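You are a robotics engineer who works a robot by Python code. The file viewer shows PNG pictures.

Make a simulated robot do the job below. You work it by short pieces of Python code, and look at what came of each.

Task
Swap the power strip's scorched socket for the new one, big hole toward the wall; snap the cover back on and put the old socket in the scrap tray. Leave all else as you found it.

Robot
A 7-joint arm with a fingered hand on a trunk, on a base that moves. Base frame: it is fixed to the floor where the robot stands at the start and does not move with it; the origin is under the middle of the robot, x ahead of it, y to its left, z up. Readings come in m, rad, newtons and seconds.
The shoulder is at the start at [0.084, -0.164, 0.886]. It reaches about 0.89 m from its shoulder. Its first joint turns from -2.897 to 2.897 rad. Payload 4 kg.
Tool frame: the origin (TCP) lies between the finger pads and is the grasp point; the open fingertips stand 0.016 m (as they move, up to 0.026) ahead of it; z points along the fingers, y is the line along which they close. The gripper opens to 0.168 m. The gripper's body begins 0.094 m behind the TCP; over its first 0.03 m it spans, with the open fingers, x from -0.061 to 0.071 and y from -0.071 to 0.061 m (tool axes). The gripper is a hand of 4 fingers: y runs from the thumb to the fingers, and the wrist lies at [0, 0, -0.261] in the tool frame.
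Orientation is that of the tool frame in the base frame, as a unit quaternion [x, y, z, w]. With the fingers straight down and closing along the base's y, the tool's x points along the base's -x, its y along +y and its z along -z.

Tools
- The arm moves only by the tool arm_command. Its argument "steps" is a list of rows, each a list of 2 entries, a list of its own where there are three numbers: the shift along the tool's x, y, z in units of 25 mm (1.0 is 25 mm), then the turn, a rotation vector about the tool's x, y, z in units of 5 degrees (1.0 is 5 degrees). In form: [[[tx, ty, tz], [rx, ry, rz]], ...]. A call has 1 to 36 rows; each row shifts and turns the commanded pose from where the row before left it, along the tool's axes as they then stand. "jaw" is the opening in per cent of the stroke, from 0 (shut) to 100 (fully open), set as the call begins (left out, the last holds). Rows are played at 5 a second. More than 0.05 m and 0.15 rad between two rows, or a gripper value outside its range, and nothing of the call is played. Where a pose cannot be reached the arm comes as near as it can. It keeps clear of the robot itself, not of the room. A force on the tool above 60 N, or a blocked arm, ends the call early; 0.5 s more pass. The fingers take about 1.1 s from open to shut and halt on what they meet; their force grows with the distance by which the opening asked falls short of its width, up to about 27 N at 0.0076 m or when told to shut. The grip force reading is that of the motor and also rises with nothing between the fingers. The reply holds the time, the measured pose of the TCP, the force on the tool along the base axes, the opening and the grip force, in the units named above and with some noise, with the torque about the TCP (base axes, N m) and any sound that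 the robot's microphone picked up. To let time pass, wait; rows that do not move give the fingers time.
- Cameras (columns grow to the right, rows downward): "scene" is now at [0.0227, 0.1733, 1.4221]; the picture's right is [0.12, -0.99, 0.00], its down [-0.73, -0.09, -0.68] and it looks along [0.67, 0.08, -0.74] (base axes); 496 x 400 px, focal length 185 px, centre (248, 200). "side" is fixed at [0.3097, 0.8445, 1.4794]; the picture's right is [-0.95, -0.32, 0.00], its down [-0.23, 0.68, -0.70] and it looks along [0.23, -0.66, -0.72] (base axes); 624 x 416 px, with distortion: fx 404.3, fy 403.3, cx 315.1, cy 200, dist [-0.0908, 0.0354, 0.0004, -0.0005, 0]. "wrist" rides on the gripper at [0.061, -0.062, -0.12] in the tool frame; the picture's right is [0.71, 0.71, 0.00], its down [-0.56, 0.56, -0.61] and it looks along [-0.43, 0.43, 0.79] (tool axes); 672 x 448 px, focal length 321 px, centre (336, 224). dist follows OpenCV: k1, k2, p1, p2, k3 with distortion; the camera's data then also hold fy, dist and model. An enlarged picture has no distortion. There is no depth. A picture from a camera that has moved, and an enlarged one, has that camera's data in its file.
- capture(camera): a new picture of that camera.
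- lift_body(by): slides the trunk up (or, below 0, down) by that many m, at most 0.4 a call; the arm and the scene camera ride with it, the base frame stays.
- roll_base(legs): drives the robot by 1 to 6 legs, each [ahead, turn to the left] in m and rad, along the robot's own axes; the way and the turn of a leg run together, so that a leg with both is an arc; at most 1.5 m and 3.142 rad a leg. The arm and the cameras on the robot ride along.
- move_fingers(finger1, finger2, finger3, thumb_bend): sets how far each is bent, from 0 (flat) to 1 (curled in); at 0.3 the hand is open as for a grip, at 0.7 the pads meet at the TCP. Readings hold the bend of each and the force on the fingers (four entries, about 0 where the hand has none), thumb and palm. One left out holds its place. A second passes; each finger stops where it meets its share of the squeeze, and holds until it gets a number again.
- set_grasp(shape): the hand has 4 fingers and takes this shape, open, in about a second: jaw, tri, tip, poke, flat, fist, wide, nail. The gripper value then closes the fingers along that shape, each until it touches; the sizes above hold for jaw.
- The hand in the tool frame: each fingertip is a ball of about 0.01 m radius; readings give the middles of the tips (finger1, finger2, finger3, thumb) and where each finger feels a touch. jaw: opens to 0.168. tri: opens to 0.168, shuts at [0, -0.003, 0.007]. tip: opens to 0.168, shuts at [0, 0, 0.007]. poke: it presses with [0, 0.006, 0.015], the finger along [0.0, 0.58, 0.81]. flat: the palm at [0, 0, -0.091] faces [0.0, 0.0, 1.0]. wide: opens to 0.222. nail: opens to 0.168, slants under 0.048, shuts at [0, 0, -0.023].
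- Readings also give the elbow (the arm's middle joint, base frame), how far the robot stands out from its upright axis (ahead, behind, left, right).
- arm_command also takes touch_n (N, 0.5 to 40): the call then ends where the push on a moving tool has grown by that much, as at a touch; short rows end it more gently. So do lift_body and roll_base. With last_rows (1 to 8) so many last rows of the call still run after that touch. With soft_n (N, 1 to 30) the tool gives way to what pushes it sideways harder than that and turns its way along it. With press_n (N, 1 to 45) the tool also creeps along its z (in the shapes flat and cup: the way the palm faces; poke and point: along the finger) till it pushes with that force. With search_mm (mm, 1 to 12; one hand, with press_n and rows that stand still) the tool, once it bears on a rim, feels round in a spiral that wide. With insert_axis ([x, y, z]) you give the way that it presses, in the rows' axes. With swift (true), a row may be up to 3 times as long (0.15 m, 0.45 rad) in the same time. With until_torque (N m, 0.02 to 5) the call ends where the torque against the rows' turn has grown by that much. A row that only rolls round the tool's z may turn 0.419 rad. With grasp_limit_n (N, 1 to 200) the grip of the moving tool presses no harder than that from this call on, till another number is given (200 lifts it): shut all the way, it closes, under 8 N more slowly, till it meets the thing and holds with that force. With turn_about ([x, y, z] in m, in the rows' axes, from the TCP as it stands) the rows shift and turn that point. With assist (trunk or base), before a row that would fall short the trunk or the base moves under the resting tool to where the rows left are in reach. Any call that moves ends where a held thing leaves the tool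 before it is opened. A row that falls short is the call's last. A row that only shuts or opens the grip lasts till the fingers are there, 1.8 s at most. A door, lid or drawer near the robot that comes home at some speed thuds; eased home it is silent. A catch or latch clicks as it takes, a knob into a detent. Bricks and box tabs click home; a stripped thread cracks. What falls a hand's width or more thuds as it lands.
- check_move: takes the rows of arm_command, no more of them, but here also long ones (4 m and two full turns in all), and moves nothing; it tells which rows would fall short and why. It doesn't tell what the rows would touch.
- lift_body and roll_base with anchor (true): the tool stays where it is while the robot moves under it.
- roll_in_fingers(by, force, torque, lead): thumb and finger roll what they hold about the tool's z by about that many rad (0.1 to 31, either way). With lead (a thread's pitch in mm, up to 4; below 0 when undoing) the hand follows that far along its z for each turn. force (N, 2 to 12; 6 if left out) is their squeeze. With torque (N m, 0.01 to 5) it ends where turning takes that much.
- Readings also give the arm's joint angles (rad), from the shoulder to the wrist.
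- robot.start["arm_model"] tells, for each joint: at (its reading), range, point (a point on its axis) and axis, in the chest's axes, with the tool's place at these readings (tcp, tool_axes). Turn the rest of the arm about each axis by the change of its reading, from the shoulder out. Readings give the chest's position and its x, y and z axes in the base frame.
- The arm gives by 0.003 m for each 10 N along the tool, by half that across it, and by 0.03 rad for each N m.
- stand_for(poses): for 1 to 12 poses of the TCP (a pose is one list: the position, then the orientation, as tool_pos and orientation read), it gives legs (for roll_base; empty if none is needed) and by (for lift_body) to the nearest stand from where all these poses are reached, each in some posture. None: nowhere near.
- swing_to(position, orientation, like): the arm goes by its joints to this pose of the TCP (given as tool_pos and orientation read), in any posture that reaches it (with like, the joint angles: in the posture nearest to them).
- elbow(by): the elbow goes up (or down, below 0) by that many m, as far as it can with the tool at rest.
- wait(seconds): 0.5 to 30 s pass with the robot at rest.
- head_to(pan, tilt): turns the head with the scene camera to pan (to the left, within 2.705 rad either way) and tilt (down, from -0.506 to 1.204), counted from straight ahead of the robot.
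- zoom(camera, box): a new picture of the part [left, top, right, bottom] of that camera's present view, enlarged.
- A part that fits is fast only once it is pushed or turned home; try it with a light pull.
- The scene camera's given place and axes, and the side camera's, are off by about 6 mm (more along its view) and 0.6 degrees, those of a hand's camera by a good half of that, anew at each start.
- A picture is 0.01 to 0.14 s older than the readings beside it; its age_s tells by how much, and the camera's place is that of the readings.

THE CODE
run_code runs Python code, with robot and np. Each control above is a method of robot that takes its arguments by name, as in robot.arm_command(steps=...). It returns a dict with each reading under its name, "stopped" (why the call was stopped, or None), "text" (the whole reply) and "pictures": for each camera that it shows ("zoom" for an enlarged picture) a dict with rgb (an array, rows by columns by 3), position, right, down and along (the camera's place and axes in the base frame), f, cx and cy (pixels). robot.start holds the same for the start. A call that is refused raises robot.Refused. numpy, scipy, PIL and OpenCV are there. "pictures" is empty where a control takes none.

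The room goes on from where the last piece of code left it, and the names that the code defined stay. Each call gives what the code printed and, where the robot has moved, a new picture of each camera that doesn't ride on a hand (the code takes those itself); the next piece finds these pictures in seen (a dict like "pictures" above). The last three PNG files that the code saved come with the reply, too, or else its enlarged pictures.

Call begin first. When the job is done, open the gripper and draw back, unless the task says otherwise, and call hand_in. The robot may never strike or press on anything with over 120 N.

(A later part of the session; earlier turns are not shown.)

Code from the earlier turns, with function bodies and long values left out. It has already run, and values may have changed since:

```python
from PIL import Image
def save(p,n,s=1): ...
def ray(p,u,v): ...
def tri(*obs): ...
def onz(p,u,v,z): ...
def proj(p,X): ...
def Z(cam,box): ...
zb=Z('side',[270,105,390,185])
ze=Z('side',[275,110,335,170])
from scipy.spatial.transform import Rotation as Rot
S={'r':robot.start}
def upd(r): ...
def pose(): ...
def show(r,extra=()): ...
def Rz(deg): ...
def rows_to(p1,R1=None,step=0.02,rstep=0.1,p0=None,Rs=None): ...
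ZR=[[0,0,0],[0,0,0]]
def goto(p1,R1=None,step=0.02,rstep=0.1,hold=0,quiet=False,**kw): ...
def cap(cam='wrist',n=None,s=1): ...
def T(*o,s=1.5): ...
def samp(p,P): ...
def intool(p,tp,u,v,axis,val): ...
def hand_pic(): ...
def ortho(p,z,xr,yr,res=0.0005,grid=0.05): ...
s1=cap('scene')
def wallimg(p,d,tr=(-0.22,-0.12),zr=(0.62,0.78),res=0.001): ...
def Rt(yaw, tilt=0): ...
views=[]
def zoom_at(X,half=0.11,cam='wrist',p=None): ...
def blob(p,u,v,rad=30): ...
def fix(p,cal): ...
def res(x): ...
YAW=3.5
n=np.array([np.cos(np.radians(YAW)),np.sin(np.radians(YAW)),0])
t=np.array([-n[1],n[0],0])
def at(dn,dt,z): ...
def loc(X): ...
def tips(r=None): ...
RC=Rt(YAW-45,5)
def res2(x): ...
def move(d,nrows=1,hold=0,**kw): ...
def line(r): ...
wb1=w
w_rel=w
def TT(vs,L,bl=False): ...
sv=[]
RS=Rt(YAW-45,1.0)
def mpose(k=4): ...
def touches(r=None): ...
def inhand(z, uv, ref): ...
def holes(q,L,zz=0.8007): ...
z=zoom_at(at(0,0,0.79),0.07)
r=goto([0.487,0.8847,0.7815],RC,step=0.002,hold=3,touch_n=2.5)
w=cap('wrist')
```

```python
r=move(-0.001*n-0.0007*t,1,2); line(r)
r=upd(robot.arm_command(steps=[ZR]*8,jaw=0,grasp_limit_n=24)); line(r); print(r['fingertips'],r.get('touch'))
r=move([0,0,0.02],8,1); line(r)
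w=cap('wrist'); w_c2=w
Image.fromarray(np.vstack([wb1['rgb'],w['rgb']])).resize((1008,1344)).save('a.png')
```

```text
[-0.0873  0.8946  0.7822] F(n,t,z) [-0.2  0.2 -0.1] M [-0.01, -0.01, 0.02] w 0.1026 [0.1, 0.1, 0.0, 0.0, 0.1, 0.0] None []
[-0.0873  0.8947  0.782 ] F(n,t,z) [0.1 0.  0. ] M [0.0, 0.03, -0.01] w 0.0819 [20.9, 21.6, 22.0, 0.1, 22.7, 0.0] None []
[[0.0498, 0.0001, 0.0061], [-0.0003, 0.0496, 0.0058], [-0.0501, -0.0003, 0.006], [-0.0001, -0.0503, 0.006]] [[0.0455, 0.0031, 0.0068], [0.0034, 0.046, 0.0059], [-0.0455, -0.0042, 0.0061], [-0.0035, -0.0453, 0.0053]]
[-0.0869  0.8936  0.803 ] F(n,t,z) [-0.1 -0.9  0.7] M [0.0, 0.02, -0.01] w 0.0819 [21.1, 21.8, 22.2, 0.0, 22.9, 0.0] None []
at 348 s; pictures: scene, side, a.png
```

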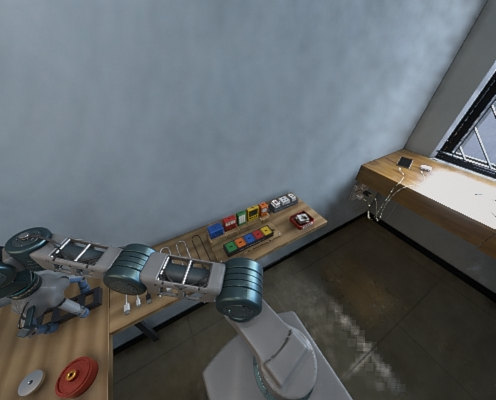

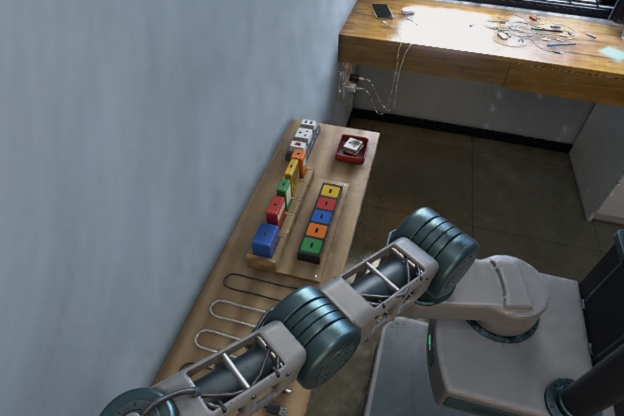

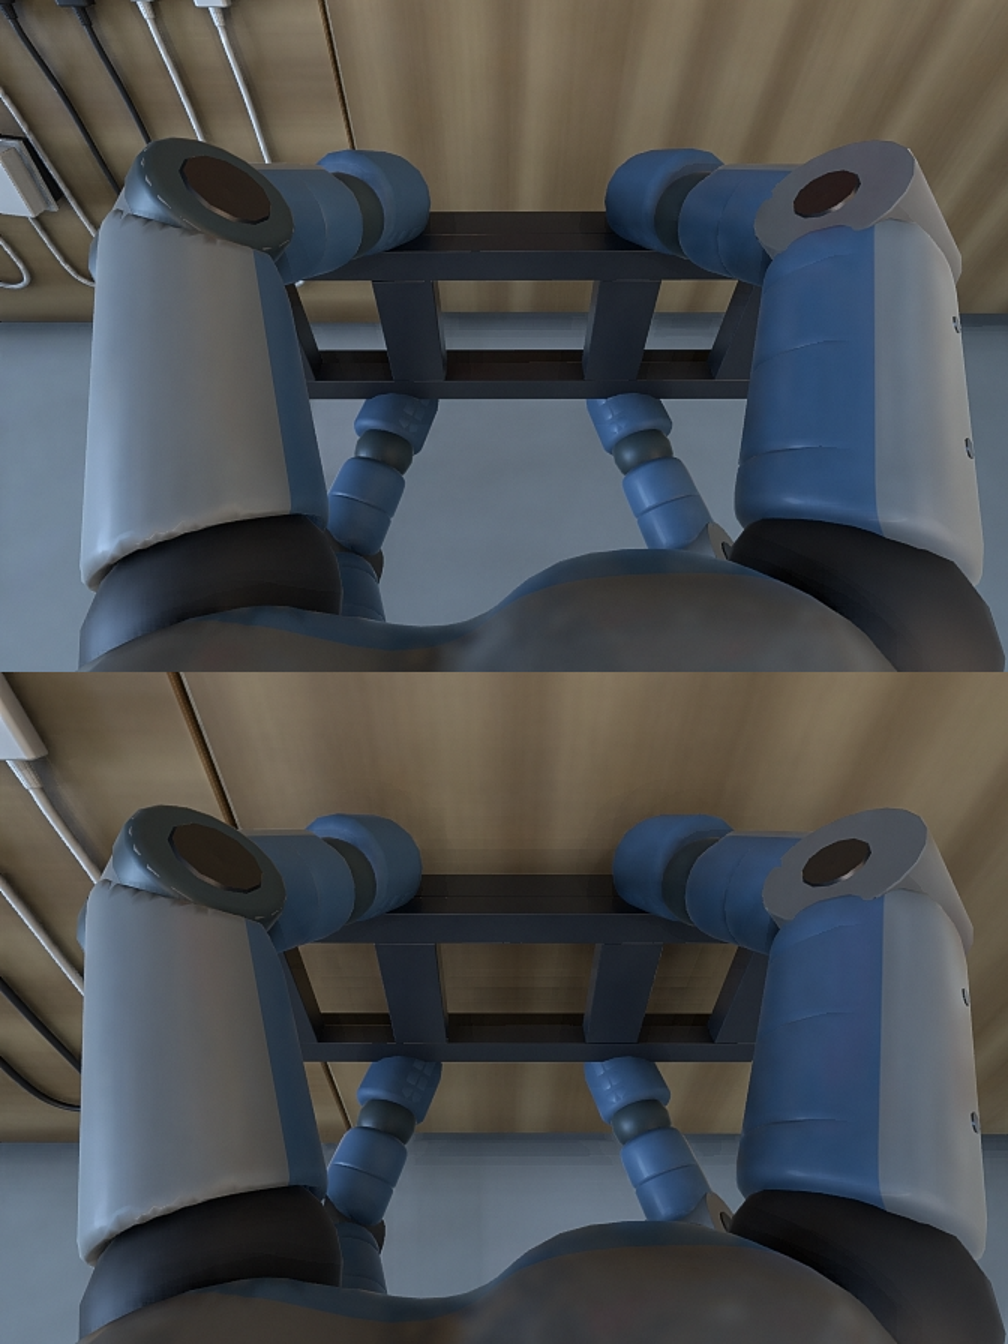

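```python
r=goto([0.487,0.885,0.93],RC,step=0.015,quiet=True)
r=goto(at(-0.10,0,0.94),RC,step=0.03,quiet=True); line(r)
r=goto(at(-0.02,0,0.87),RC,step=0.015,quiet=True)
tgt=np.array([0.0011,0.0003])
r=goto(at(tgt[0]-0.001,tgt[1],0.846),RC,step=0.005,hold=2,quiet=True)
L=[];Q=[]
for i in range(5):
    r=move([0,0,-0.003],1,1); L.append(loc(r['tool_pos'])); Q.append(r['orientation'])
L=np.array(L); print(L); e=tgt-L[:,:2].mean(0); print(e)
dq=(RC*Rot.from_quat(Q).mean().inv()).as_rotvec(); print(np.degrees(dq))
R=pose()[1]
r=upd(robot.arm_command(steps=[[(R.inv().apply(e[0]*n+e[1]*t)/0.025).tolist(),(R.inv().apply(dq)/np.radians(5)).tolist()],ZR,ZR])); line(r)
r=move([0,0,0.816-L[-1,2]],12,2,touch_n=3); line(r)
w=cap('wrist','a.png',1.5)
save(Z('side',[275,105,335,170]),'c.png',1.8)
```

```text
[-0.0988 -0.001   0.9389] F(n,t,z) [-0.3  0.6 -0.5] M [-0.02, 0.01, -0.02] w 0.0812 [25.3, 25.2, 25.6, 0.0, 25.4, 0.0] None []
[[ 5.000e-04 -1.500e-03  8.434e-01]
 [-1.000e-04 -1.300e-03  8.408e-01]
 [ 1.000e-04 -1.000e-04  8.364e-01]
 [ 9.000e-04 -7.000e-04  8.354e-01]
 [ 3.000e-04 -5.000e-04  8.317e-01]]
[0.00076 0.00112]
[ 0.02185729  0.02811691 -0.49424788]
[1.400e-03 8.000e-04 8.324e-01] F(n,t,z) [ 0.1  0.3 -0.6] M [-0.04, -0.03, -0.03] w 0.0814 [27.6, 26.4, 26.8, 0.1, 25.7, 0.0] None []
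[1.400e-03 5.000e-04 8.157e-01] F(n,t,z) [ 0.1  0.1 -0.4] M [0.01, -0.01, 0.04] w 0.0807 [27.4, 26.0, 26.6, 0.0, 25.4, 0.0] None []
at 369 s; pictures: scene, side, a.png, c.png
```

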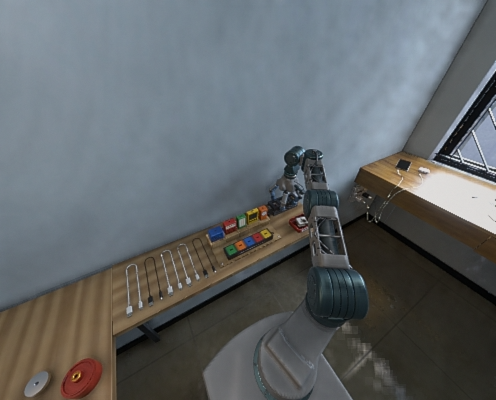

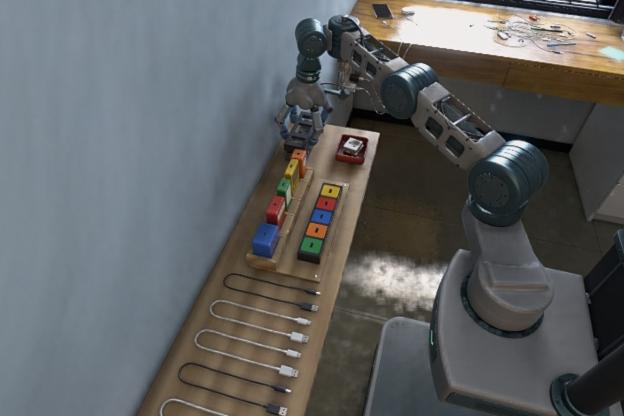

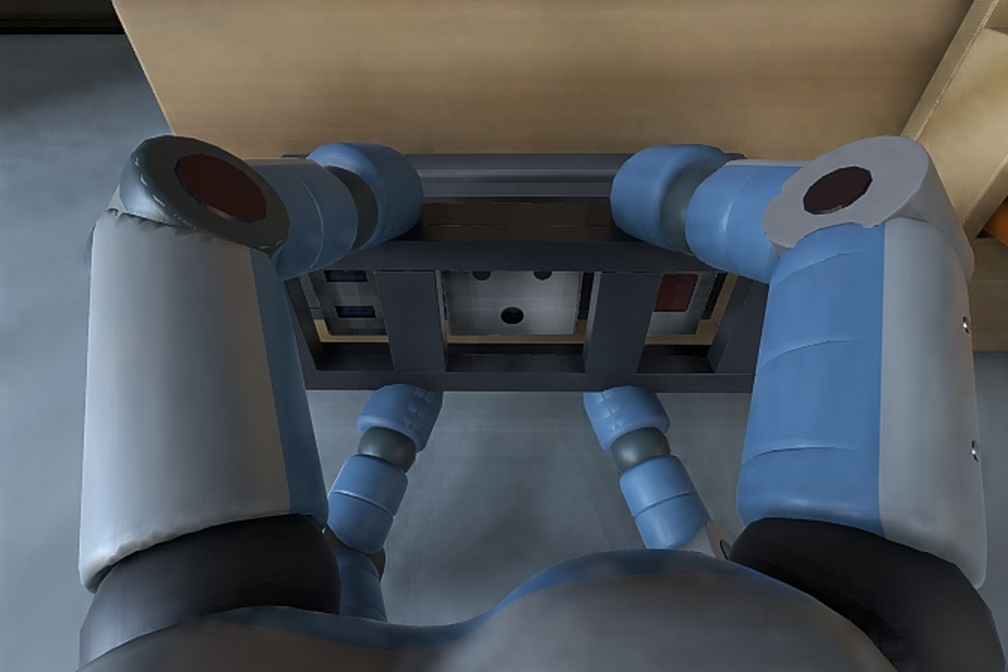

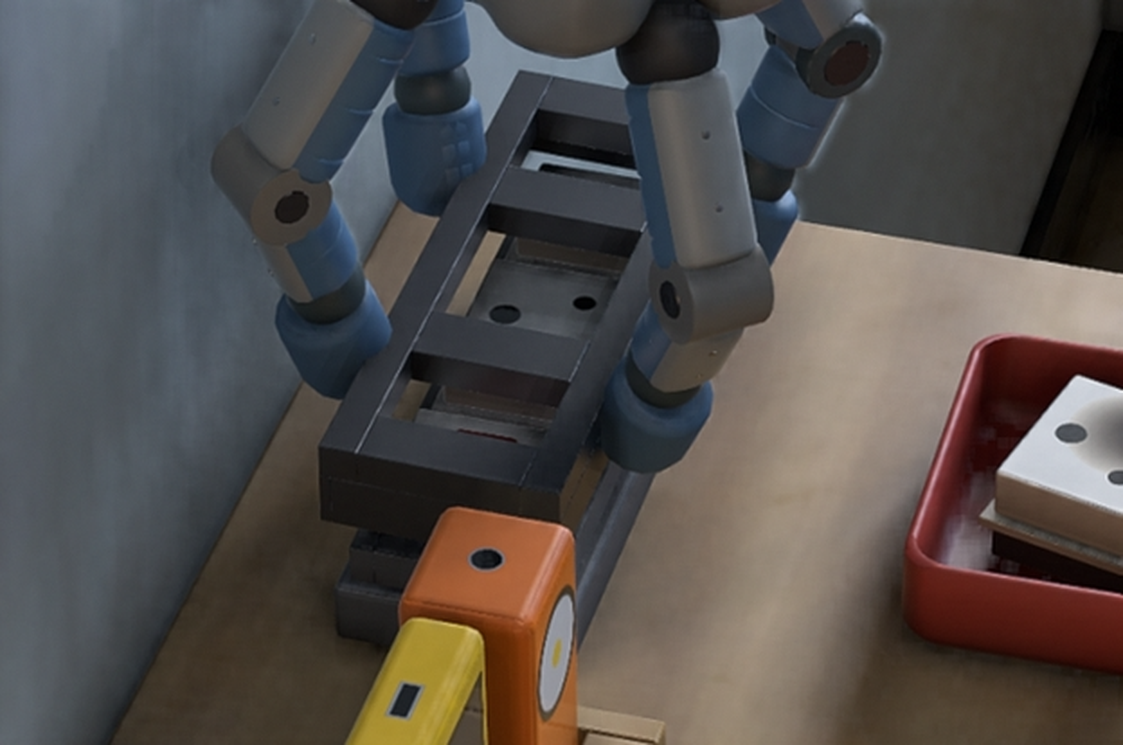

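```python
r=move([0,0,-0.018],30,0,touch_n=4); line(r)
w=cap('wrist','a.png',1.5)
save(Z('side',[275,105,335,170]),'c.png',1.8)
```

```text
[3.00e-04 2.00e-04 8.08e-01] F(n,t,z) [-1.4 -1.9  1.3] M [0.0, 0.08, 0.06] w 0.0807 [28.2, 26.1, 26.8, 0.0, 25.5, 0.1] stopped in row 17: the force on the tool changed by as much as was asked; the commanded pose now lies on the row's line, as far along as the tool got []
at 373 s; pictures: scene, side, a.png, c.png
```

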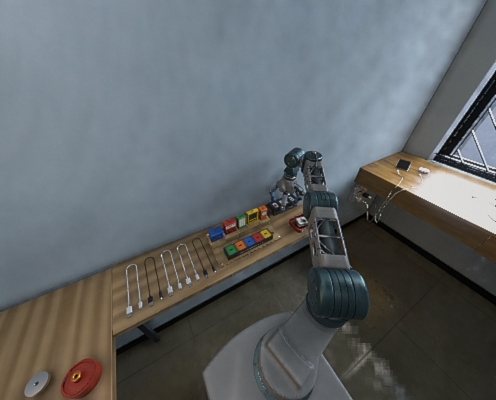

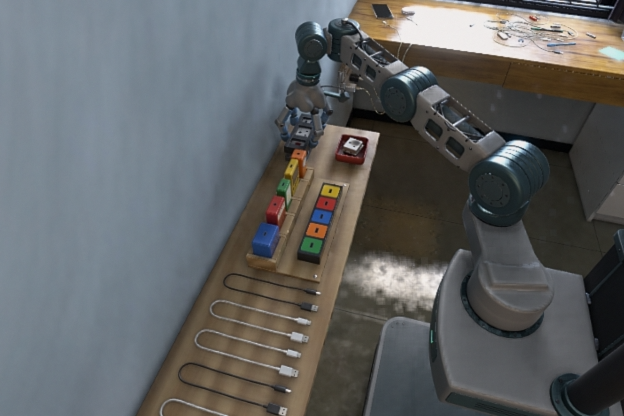

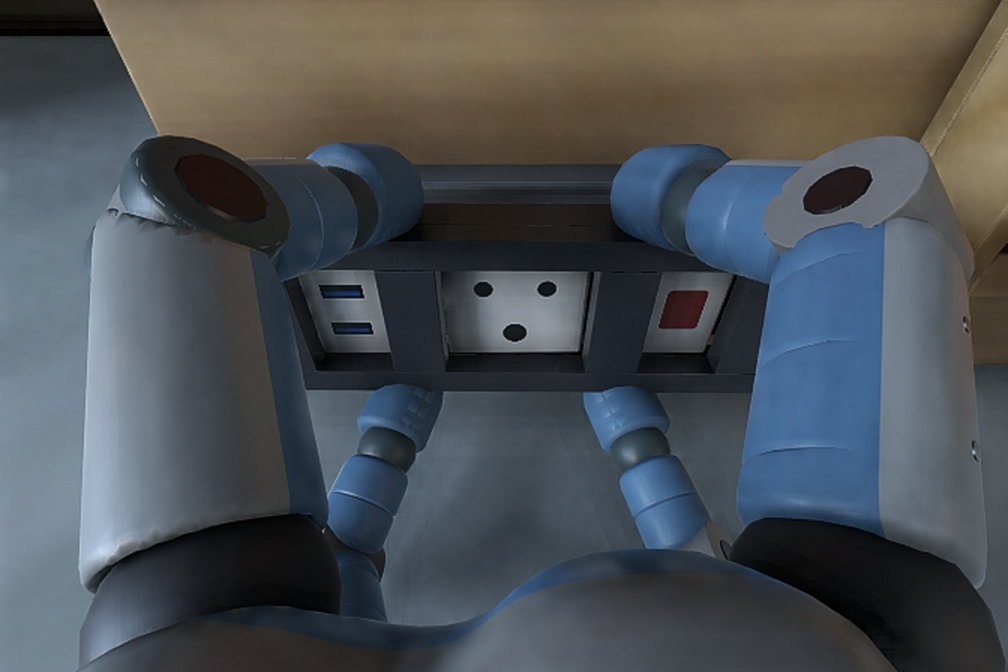

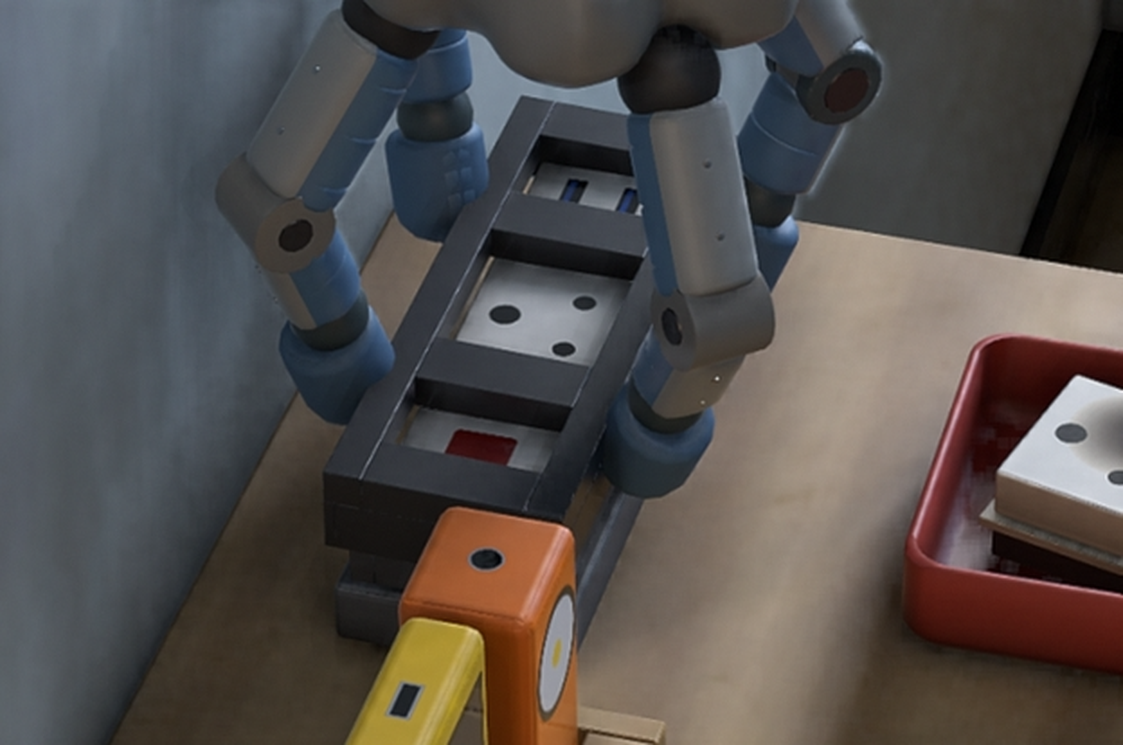

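```python
r=move(-0.0005*n-0.0006*t,1,2); line(r)
for i in range(14):
    f=np.array(r.get('mean force',r['force'])); d=np.clip(f*0.00015,-0.0004,0.0004); d[2]=-0.0012
    r=move(d,2,2); line(r)
    if r['stopped'] or r['mean force'][2]>12 or 'heard' in r['text']: break
w=cap('wrist','a.png',1.5)
save(Z('side',[275,105,335,170]),'c.png',1.8)
```

```text
[3.00e-04 1.00e-04 8.08e-01] F(n,t,z) [-0.3 -1.2  0.9] M [0.03, 0.02, 0.04] w 0.0807 [27.7, 25.8, 27.0, 0.0, 25.8, 0.1] None []
[9.000e-04 4.000e-04 8.075e-01] F(n,t,z) [-1.2 -2.3  0.2] M [-0.04, 0.01, 0.07] w 0.0807 [28.0, 25.7, 26.8, 0.0, 25.7, 0.0] None []
[-1.000e-03  2.000e-04  8.064e-01] F(n,t,z) [-0.8 -1.1  0.3] M [0.02, -0.01, 0.06] w 0.0807 [27.9, 25.6, 27.2, 0.1, 25.7, 0.0] None []
[9.00e-04 1.00e-04 8.06e-01] F(n,t,z) [-0.6 -0.3 -0.3] M [-0.02, 0.04, 0.04] w 0.0807 [27.4, 25.8, 27.1, 0.0, 25.9, 0.0] None []
[-5.000e-04 -7.000e-04  8.035e-01] F(n,t,z) [-0.8  0.1 -0.5] M [-0.02, 0.0, 0.03] w 0.0807 [27.1, 25.4, 27.3, 0.1, 26.0, 0.0] None []
[ 2.000e-04 -1.000e-03  8.016e-01] F(n,t,z) [-0.4  0.2 -0.4] M [0.01, -0.01, 0.0] w 0.0807 [27.0, 25.5, 27.4, 0.0, 26.1, 0.1] None []
[ 5.000e-04 -4.000e-04  8.015e-01] F(n,t,z) [-0.4 -0.2 -0.6] M [0.01, 0.01, 0.01] w 0.0807 [27.0, 25.5, 27.4, 0.0, 26.2, 0.1] None []
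[ 3.000e-04 -1.000e-04  7.996e-01] F(n,t,z) [-0.   0.  -0.3] M [0.0, -0.02, 0.04] w 0.0807 [27.0, 25.6, 27.4, 0.0, 26.2, 0.0] None []
[6.000e-04 1.000e-04 7.991e-01] F(n,t,z) [ 0.2 -0.4 -0. ] M [0.0, 0.0, 0.01] w 0.0807 [27.0, 25.6, 27.5, 0.0, 26.1, 0.1] None []
[ 2.000e-04 -1.900e-03  7.974e-01] F(n,t,z) [-1.   0.2  0.5] M [-0.08, 0.04, 0.01] w 0.0808 [26.8, 25.0, 28.8, 0.0, 27.1, 0.0] None []
[-7.000e-04  3.000e-04  7.972e-01] F(n,t,z) [ 1.  -0.3  2.5] M [-0.11, 0.29, 0.02] w 0.0808 [26.9, 26.0, 29.4, 0.1, 26.8, 0.1] None ['heard: snap']
at 388 s; pictures: scene, side, a.png, c.png
```

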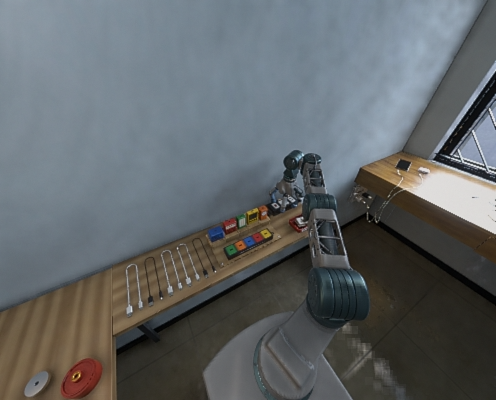

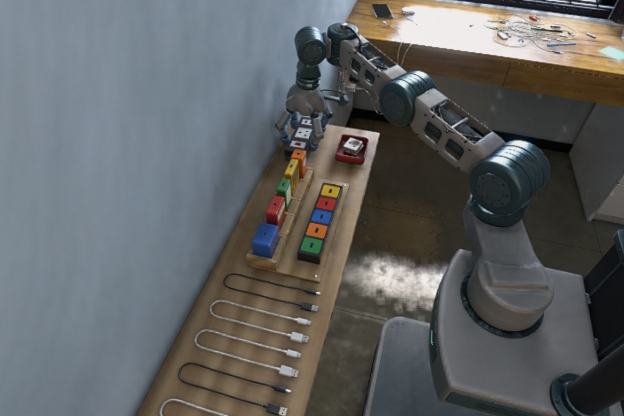

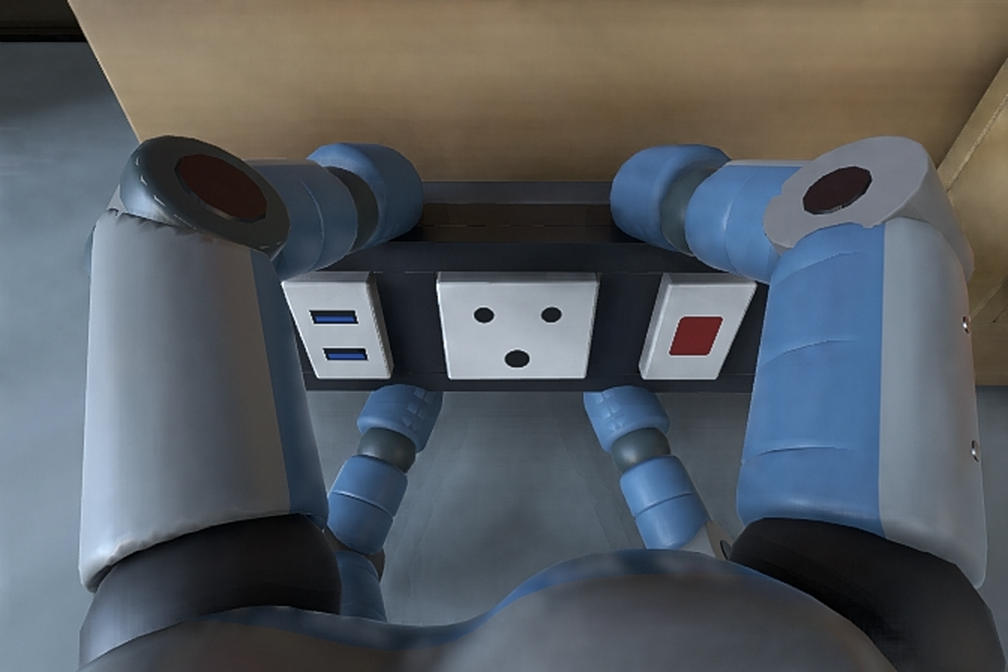

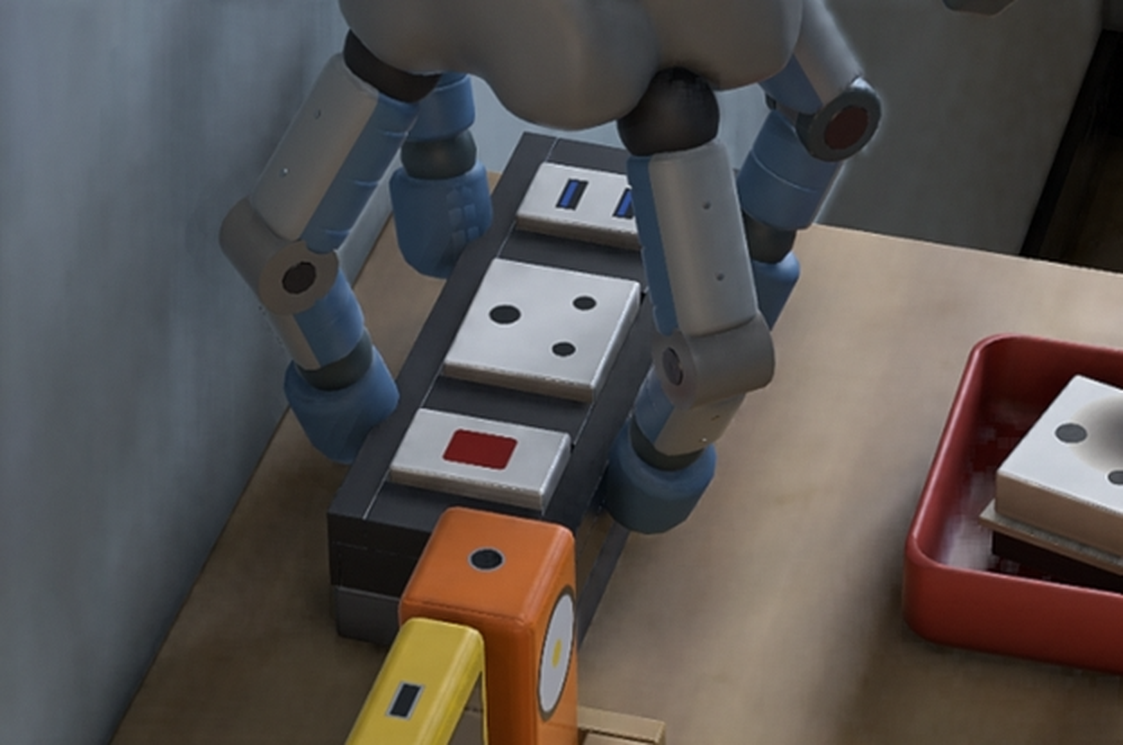

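```python
tot=0
for i in range(10):
    r=move([0,0,-0.0013],2,2); line(r); tot+=0.0013
    if r['stopped'] or r['mean force'][2]>20: break
r=move([0,0,tot-0.001],6,2); line(r)
r=upd(robot.arm_command(steps=[ZR]*5,jaw=59)); line(r); print(r.get('touch'))
```

```text
[-7.000e-04  3.000e-04  7.971e-01] F(n,t,z) [ 2.  -0.4  5.3] M [-0.11, 0.32, 0.04] w 0.0808 [27.1, 26.4, 29.4, 0.0, 26.6, 0.0] None []
[-7.000e-04  4.000e-04  7.969e-01] F(n,t,z) [ 2.2 -1.1  7.3] M [-0.07, 0.46, 0.04] w 0.0808 [27.5, 27.0, 29.5, 0.0, 26.7, 0.1] None []
[-7.000e-04  4.000e-04  7.968e-01] F(n,t,z) [ 2.5 -1.   9.2] M [-0.06, 0.47, 0.05] w 0.0808 [27.8, 27.2, 29.6, 0.0, 26.7, 0.0] None []
[-8.000e-04  4.000e-04  7.967e-01] F(n,t,z) [ 2.1 -1.4 11.1] M [-0.1, 0.5, 0.01] w 0.0808 [28.1, 27.4, 29.8, 0.0, 26.7, 0.0] None []
[-8.000e-04  4.000e-04  7.967e-01] F(n,t,z) [ 2.  -1.2 13.2] M [-0.06, 0.49, 0.05] w 0.0808 [28.3, 27.6, 30.3, 0.0, 27.1, 0.0] None []
[-4.000e-04 -0.000e+00  7.965e-01] F(n,t,z) [-0.2  0.2 15.4] M [0.02, 0.47, 0.04] w 0.0815 [28.3, 26.9, 30.8, 0.0, 29.5, 0.0] None []
[-3.000e-04 -0.000e+00  7.963e-01] F(n,t,z) [-0.7  0.5 17.2] M [0.02, 0.42, 0.04] w 0.0815 [28.0, 26.3, 31.0, 0.0, 29.7, 0.0] None []
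[-3.000e-04 -0.000e+00  7.963e-01] F(n,t,z) [-1.   1.1 19.1] M [0.0, 0.39, -0.04] w 0.0812 [28.8, 28.8, 29.3, 0.0, 30.7, 0.0] None []
[-4.000e-04  1.000e-04  7.962e-01] F(n,t,z) [-1.3  0.1 21.5] M [-0.01, 0.43, 0.02] w 0.0812 [29.2, 29.2, 29.4, 0.0, 30.6, 0.1] None []
[-2.000e-04 -0.000e+00  7.969e-01] F(n,t,z) [-1.3  0.7  1.2] M [-0.1, 0.4, -0.04] w 0.0811 [26.8, 27.4, 29.0, 0.0, 30.9, 0.0] None []
[ 0.0012 -0.0012  0.7962] F(n,t,z) [-0.5  0.6  0.3] M [0.01, 0.0, -0.01] w 0.0991 [0.0, 0.0, 0.0, 0.1, 0.1, 0.1] None []
None
at 402 s; pictures: scene, side
```

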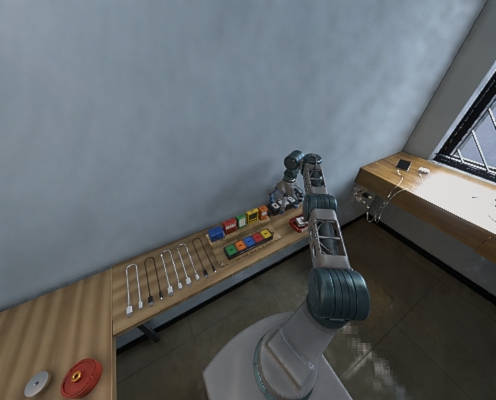

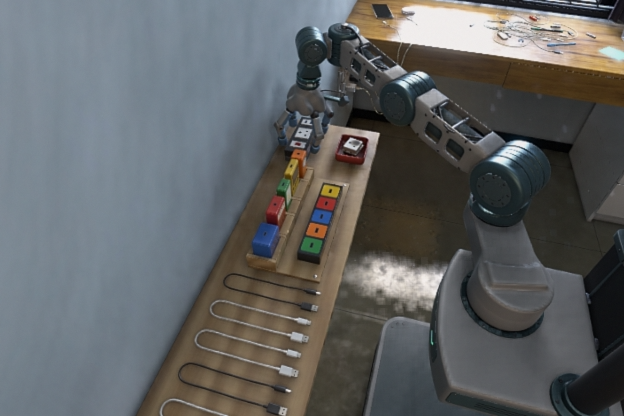

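```python
r=move([0,0,0.03],12,0,touch_n=4); line(r)
r=goto(at(-0.04,0,0.87),RC,step=0.01,quiet=True); line(r)
r=goto(views[1]['tool'][0],views[1]['tool'][1],hold=3,quiet=True,jaw=85); line(r)
z=zoom_at(np.array([0.6265,0.001,0.80]))
Image.fromarray(np.vstack([views[1]['rgb'],z['rgb']])).resize((1008,1344)).save('a.png')
r=goto([0.42,0.0,1.0],Rt(YAW-45),step=0.02,quiet=True,jaw=100,hold=2); line(r)
ze2=Z('side',[275,110,335,170])
Image.fromarray(np.vstack([ze['rgb'],ze2['rgb']])).resize((936,1248)).save('b.png')
zb2=Z('side',[270,105,390,185])
Image.fromarray(np.vstack([zb['rgb'],zb2['rgb']])).resize((936,1242)).save('c.png')
```

```text
[ 6.000e-04 -2.000e-04  8.269e-01] F(n,t,z) [-0.  -0.1  0.4] M [0.03, -0.01, -0.01] w 0.0991 [0.0, 0.0, 0.0, 0.0, 0.0, 0.0] None []
[-3.680e-02 -6.000e-04  8.677e-01] F(n,t,z) [-0.8 -0.2 -0.5] M [0.01, 0.02, -0.02] w 0.0991 [0.1, 0.0, 0.0, 0.0, 0.0, 0.0] None []
[-0.0487  0.0049  0.8617] F(n,t,z) [0.3 0.5 0.2] M [0.03, 0.01, 0.0] w 0.1437 [0.1, 0.0, 0.1, 0.0, 0.1, 0.0] None []
[-0.2074  0.0135  0.9999] F(n,t,z) [-0.4 -0.7 -0.1] M [0.0, 0.0, -0.01] w 0.168 [0.0, 0.0, 0.1, 0.0, 0.1, 0.0] None []
at 410 s; pictures: scene, side, a.png, b.png, c.png
```

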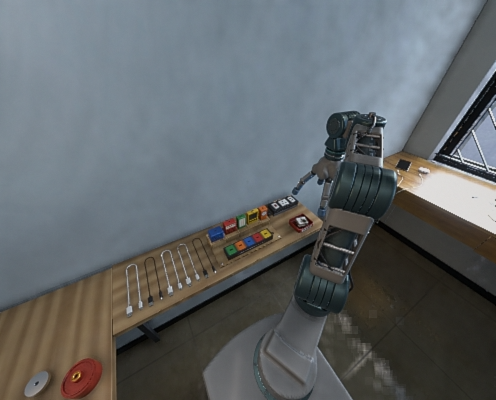

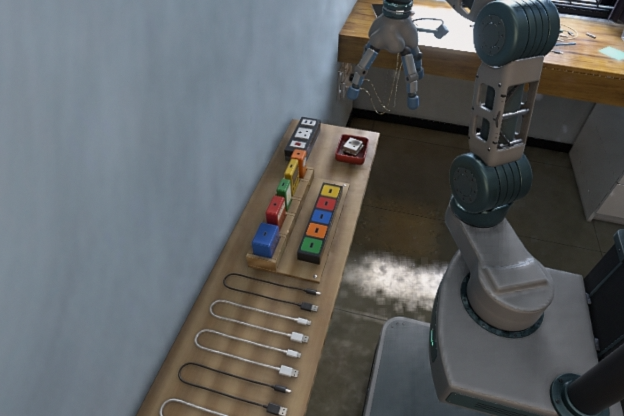

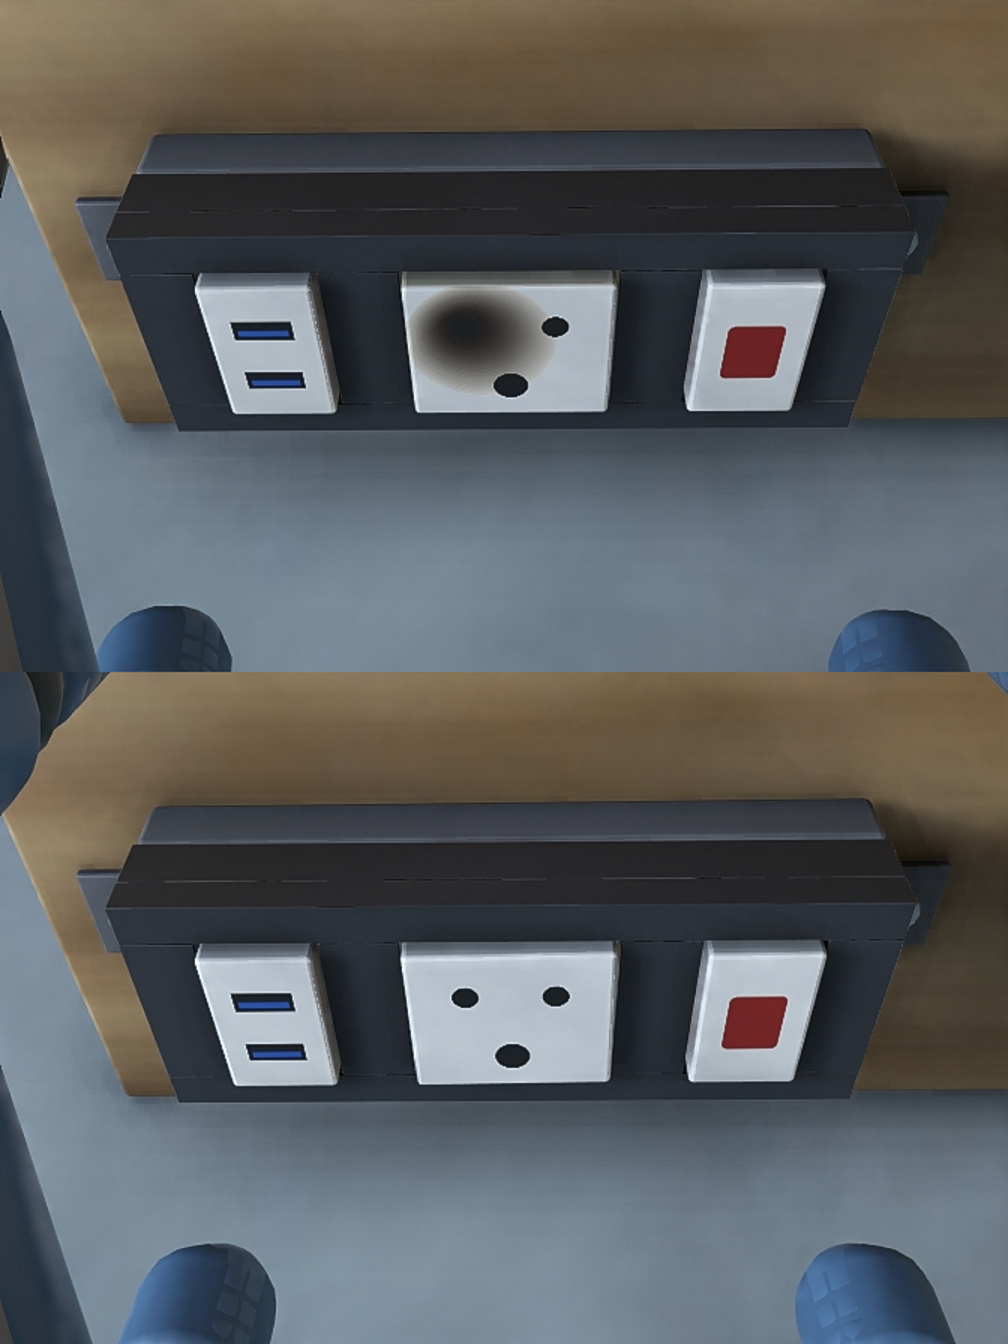

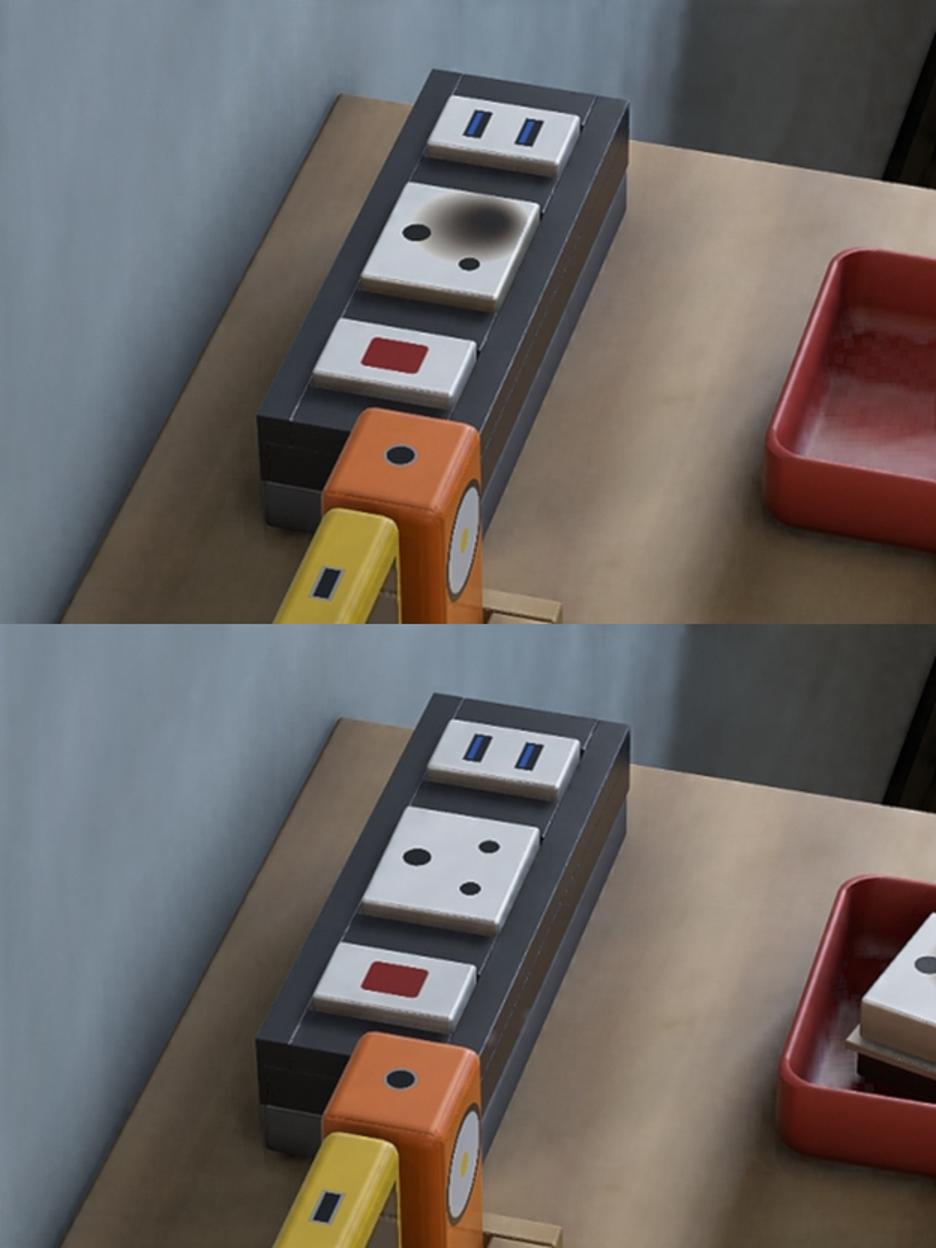

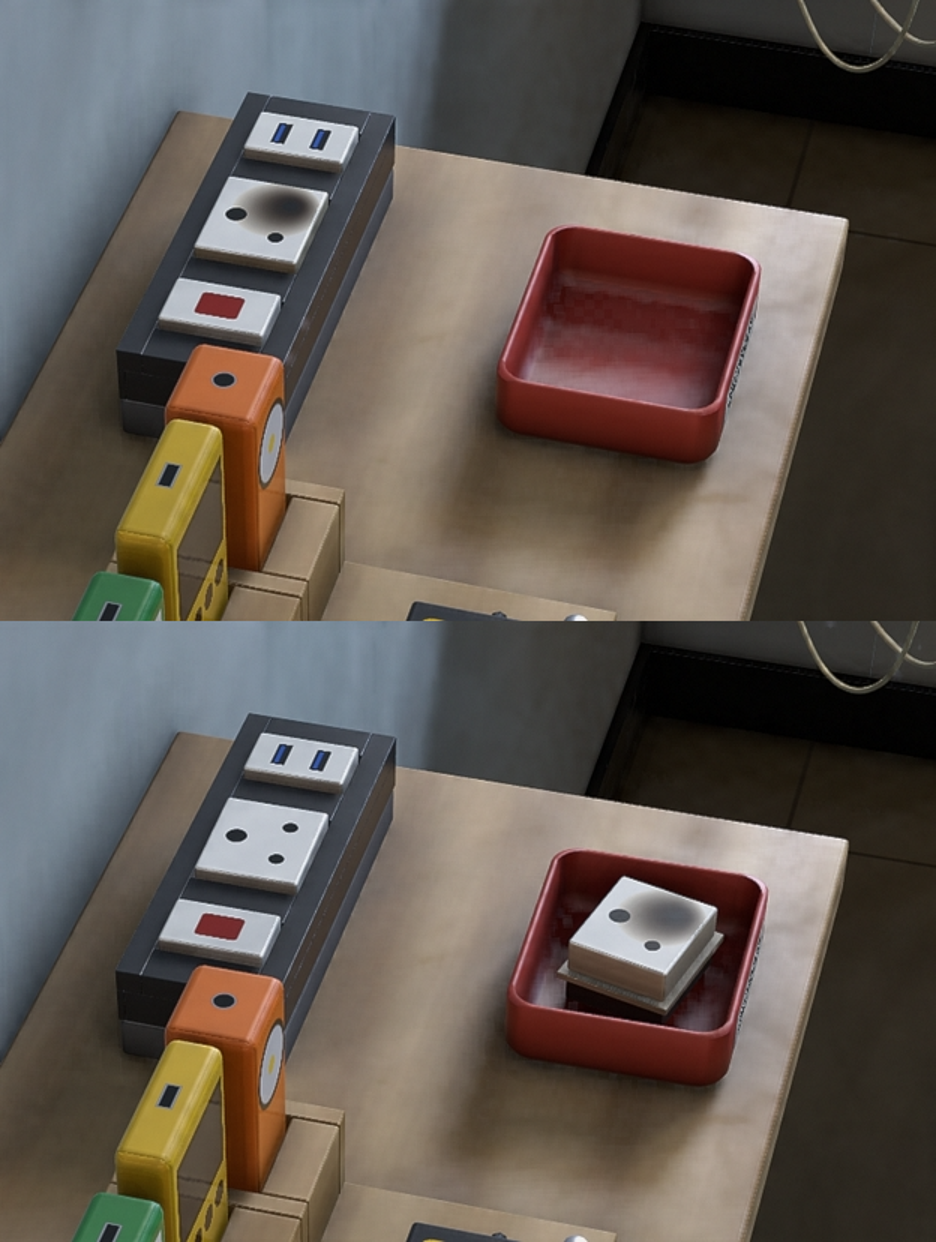

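```python
upd(robot.head_to(pan=0.6,tilt=0.95)); s4=cap('scene')
a=ortho(s1,0.76,(-0.2,0.75),(0.2,1.4),res=0.0016,grid=0.1); b=ortho(s4,0.76,(-0.2,0.75),(0.2,1.4),res=0.0016,grid=0.1)
Image.fromarray(np.hstack([np.array(a),np.array(b)])).save('a.png')
sd=cap('side')
Image.fromarray(np.hstack([robot.start['pictures']['side']['rgb'][100:,120:400],sd['rgb'][100:,120:400]])).resize((1400,790),Image.LANCZOS).save('b.png')
show(S['r'])
```

```text
{'stopped': None, 'time': 412.1, 'tool_pos': [0.4207, -0.001, 1.0001], 'orientation': [0.354, 0.935, -0.001, 0.0], 'force': [-0.7, -0.4, 0.1], 'moment': [-0.02, 0.03, -0.01], 'gripper_width': 0.168, 'finger_force': 0.0}
at 412 s; pictures: scene, side, a.png, b.png
```

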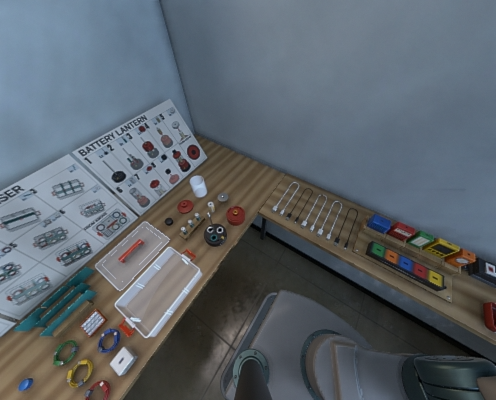

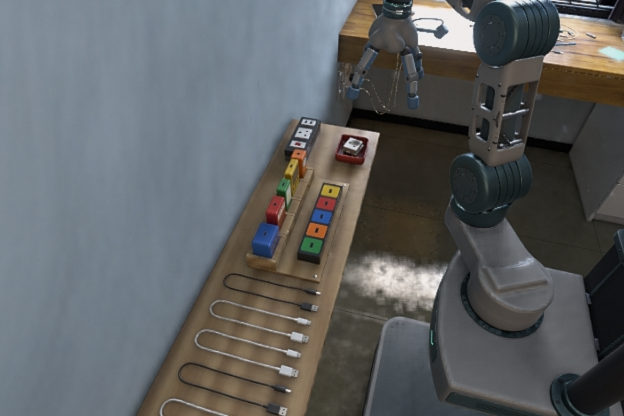

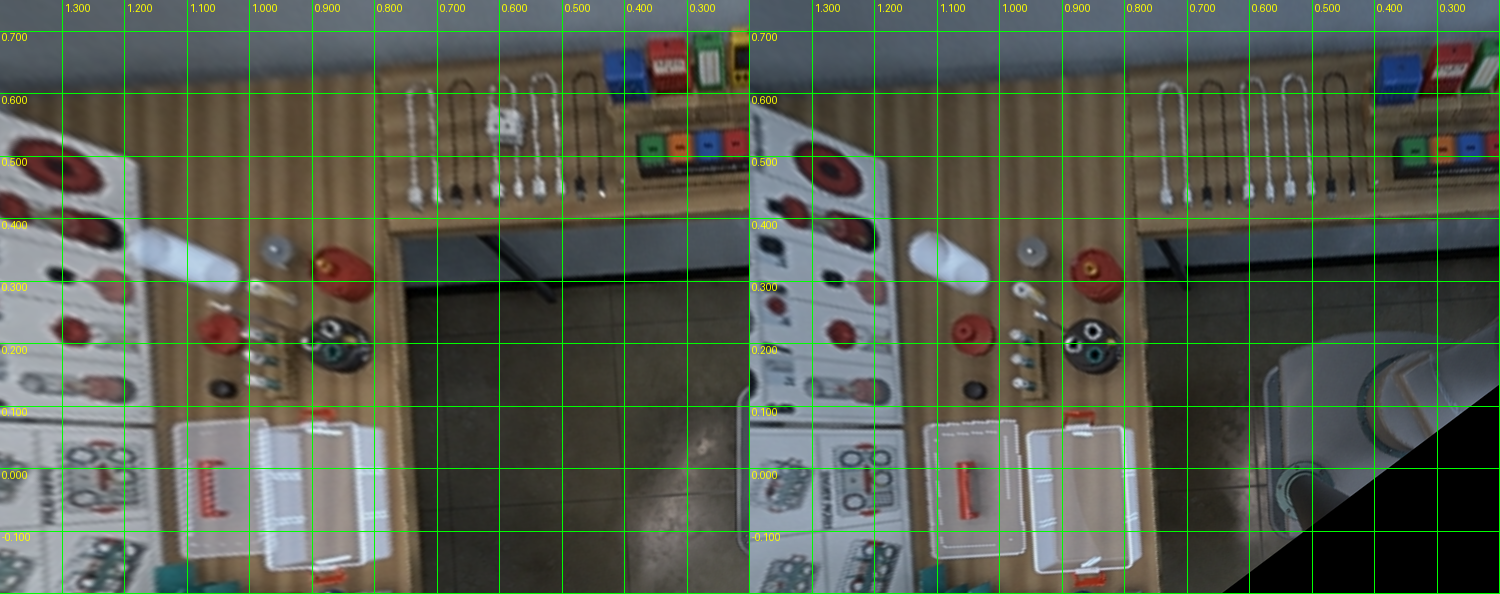

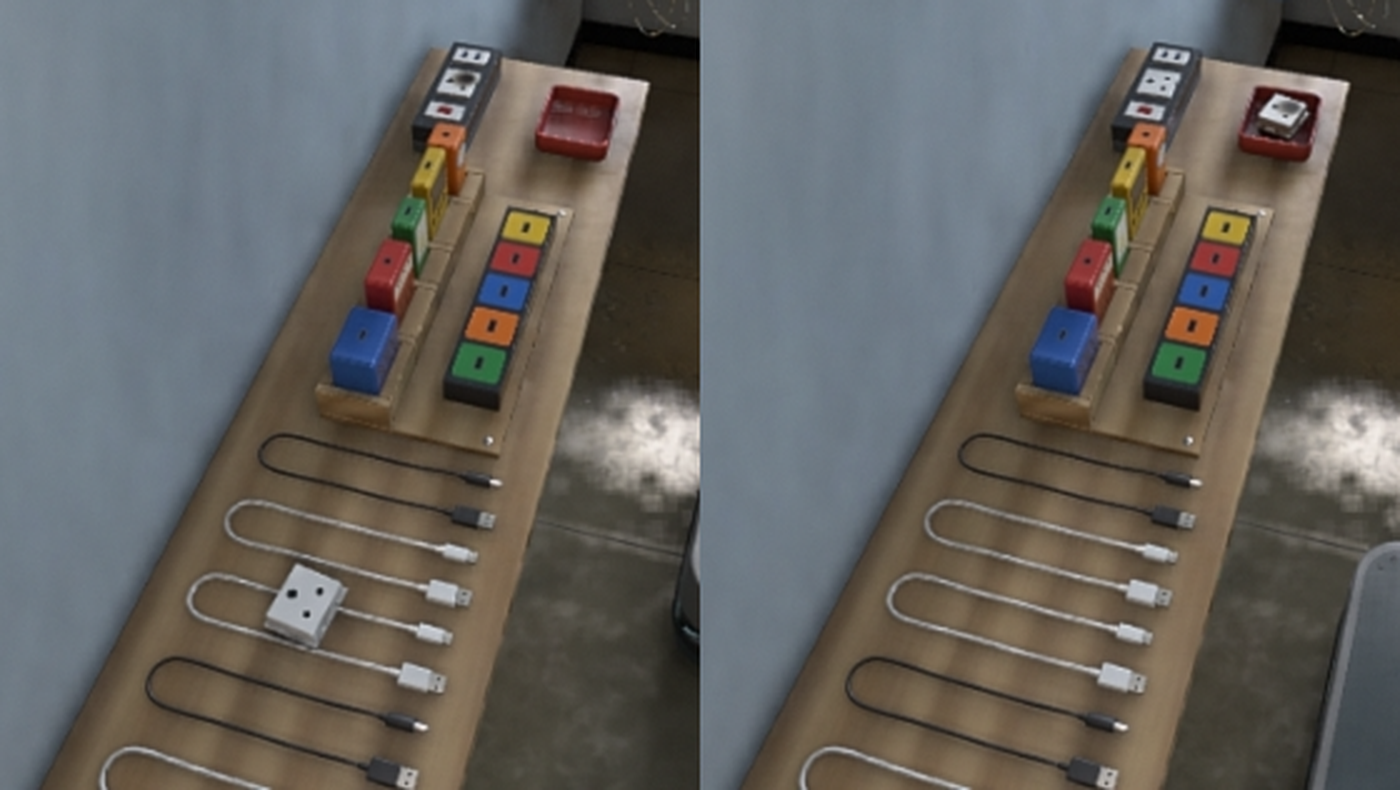

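Request:
hand_in()

```text
Handed in.
```

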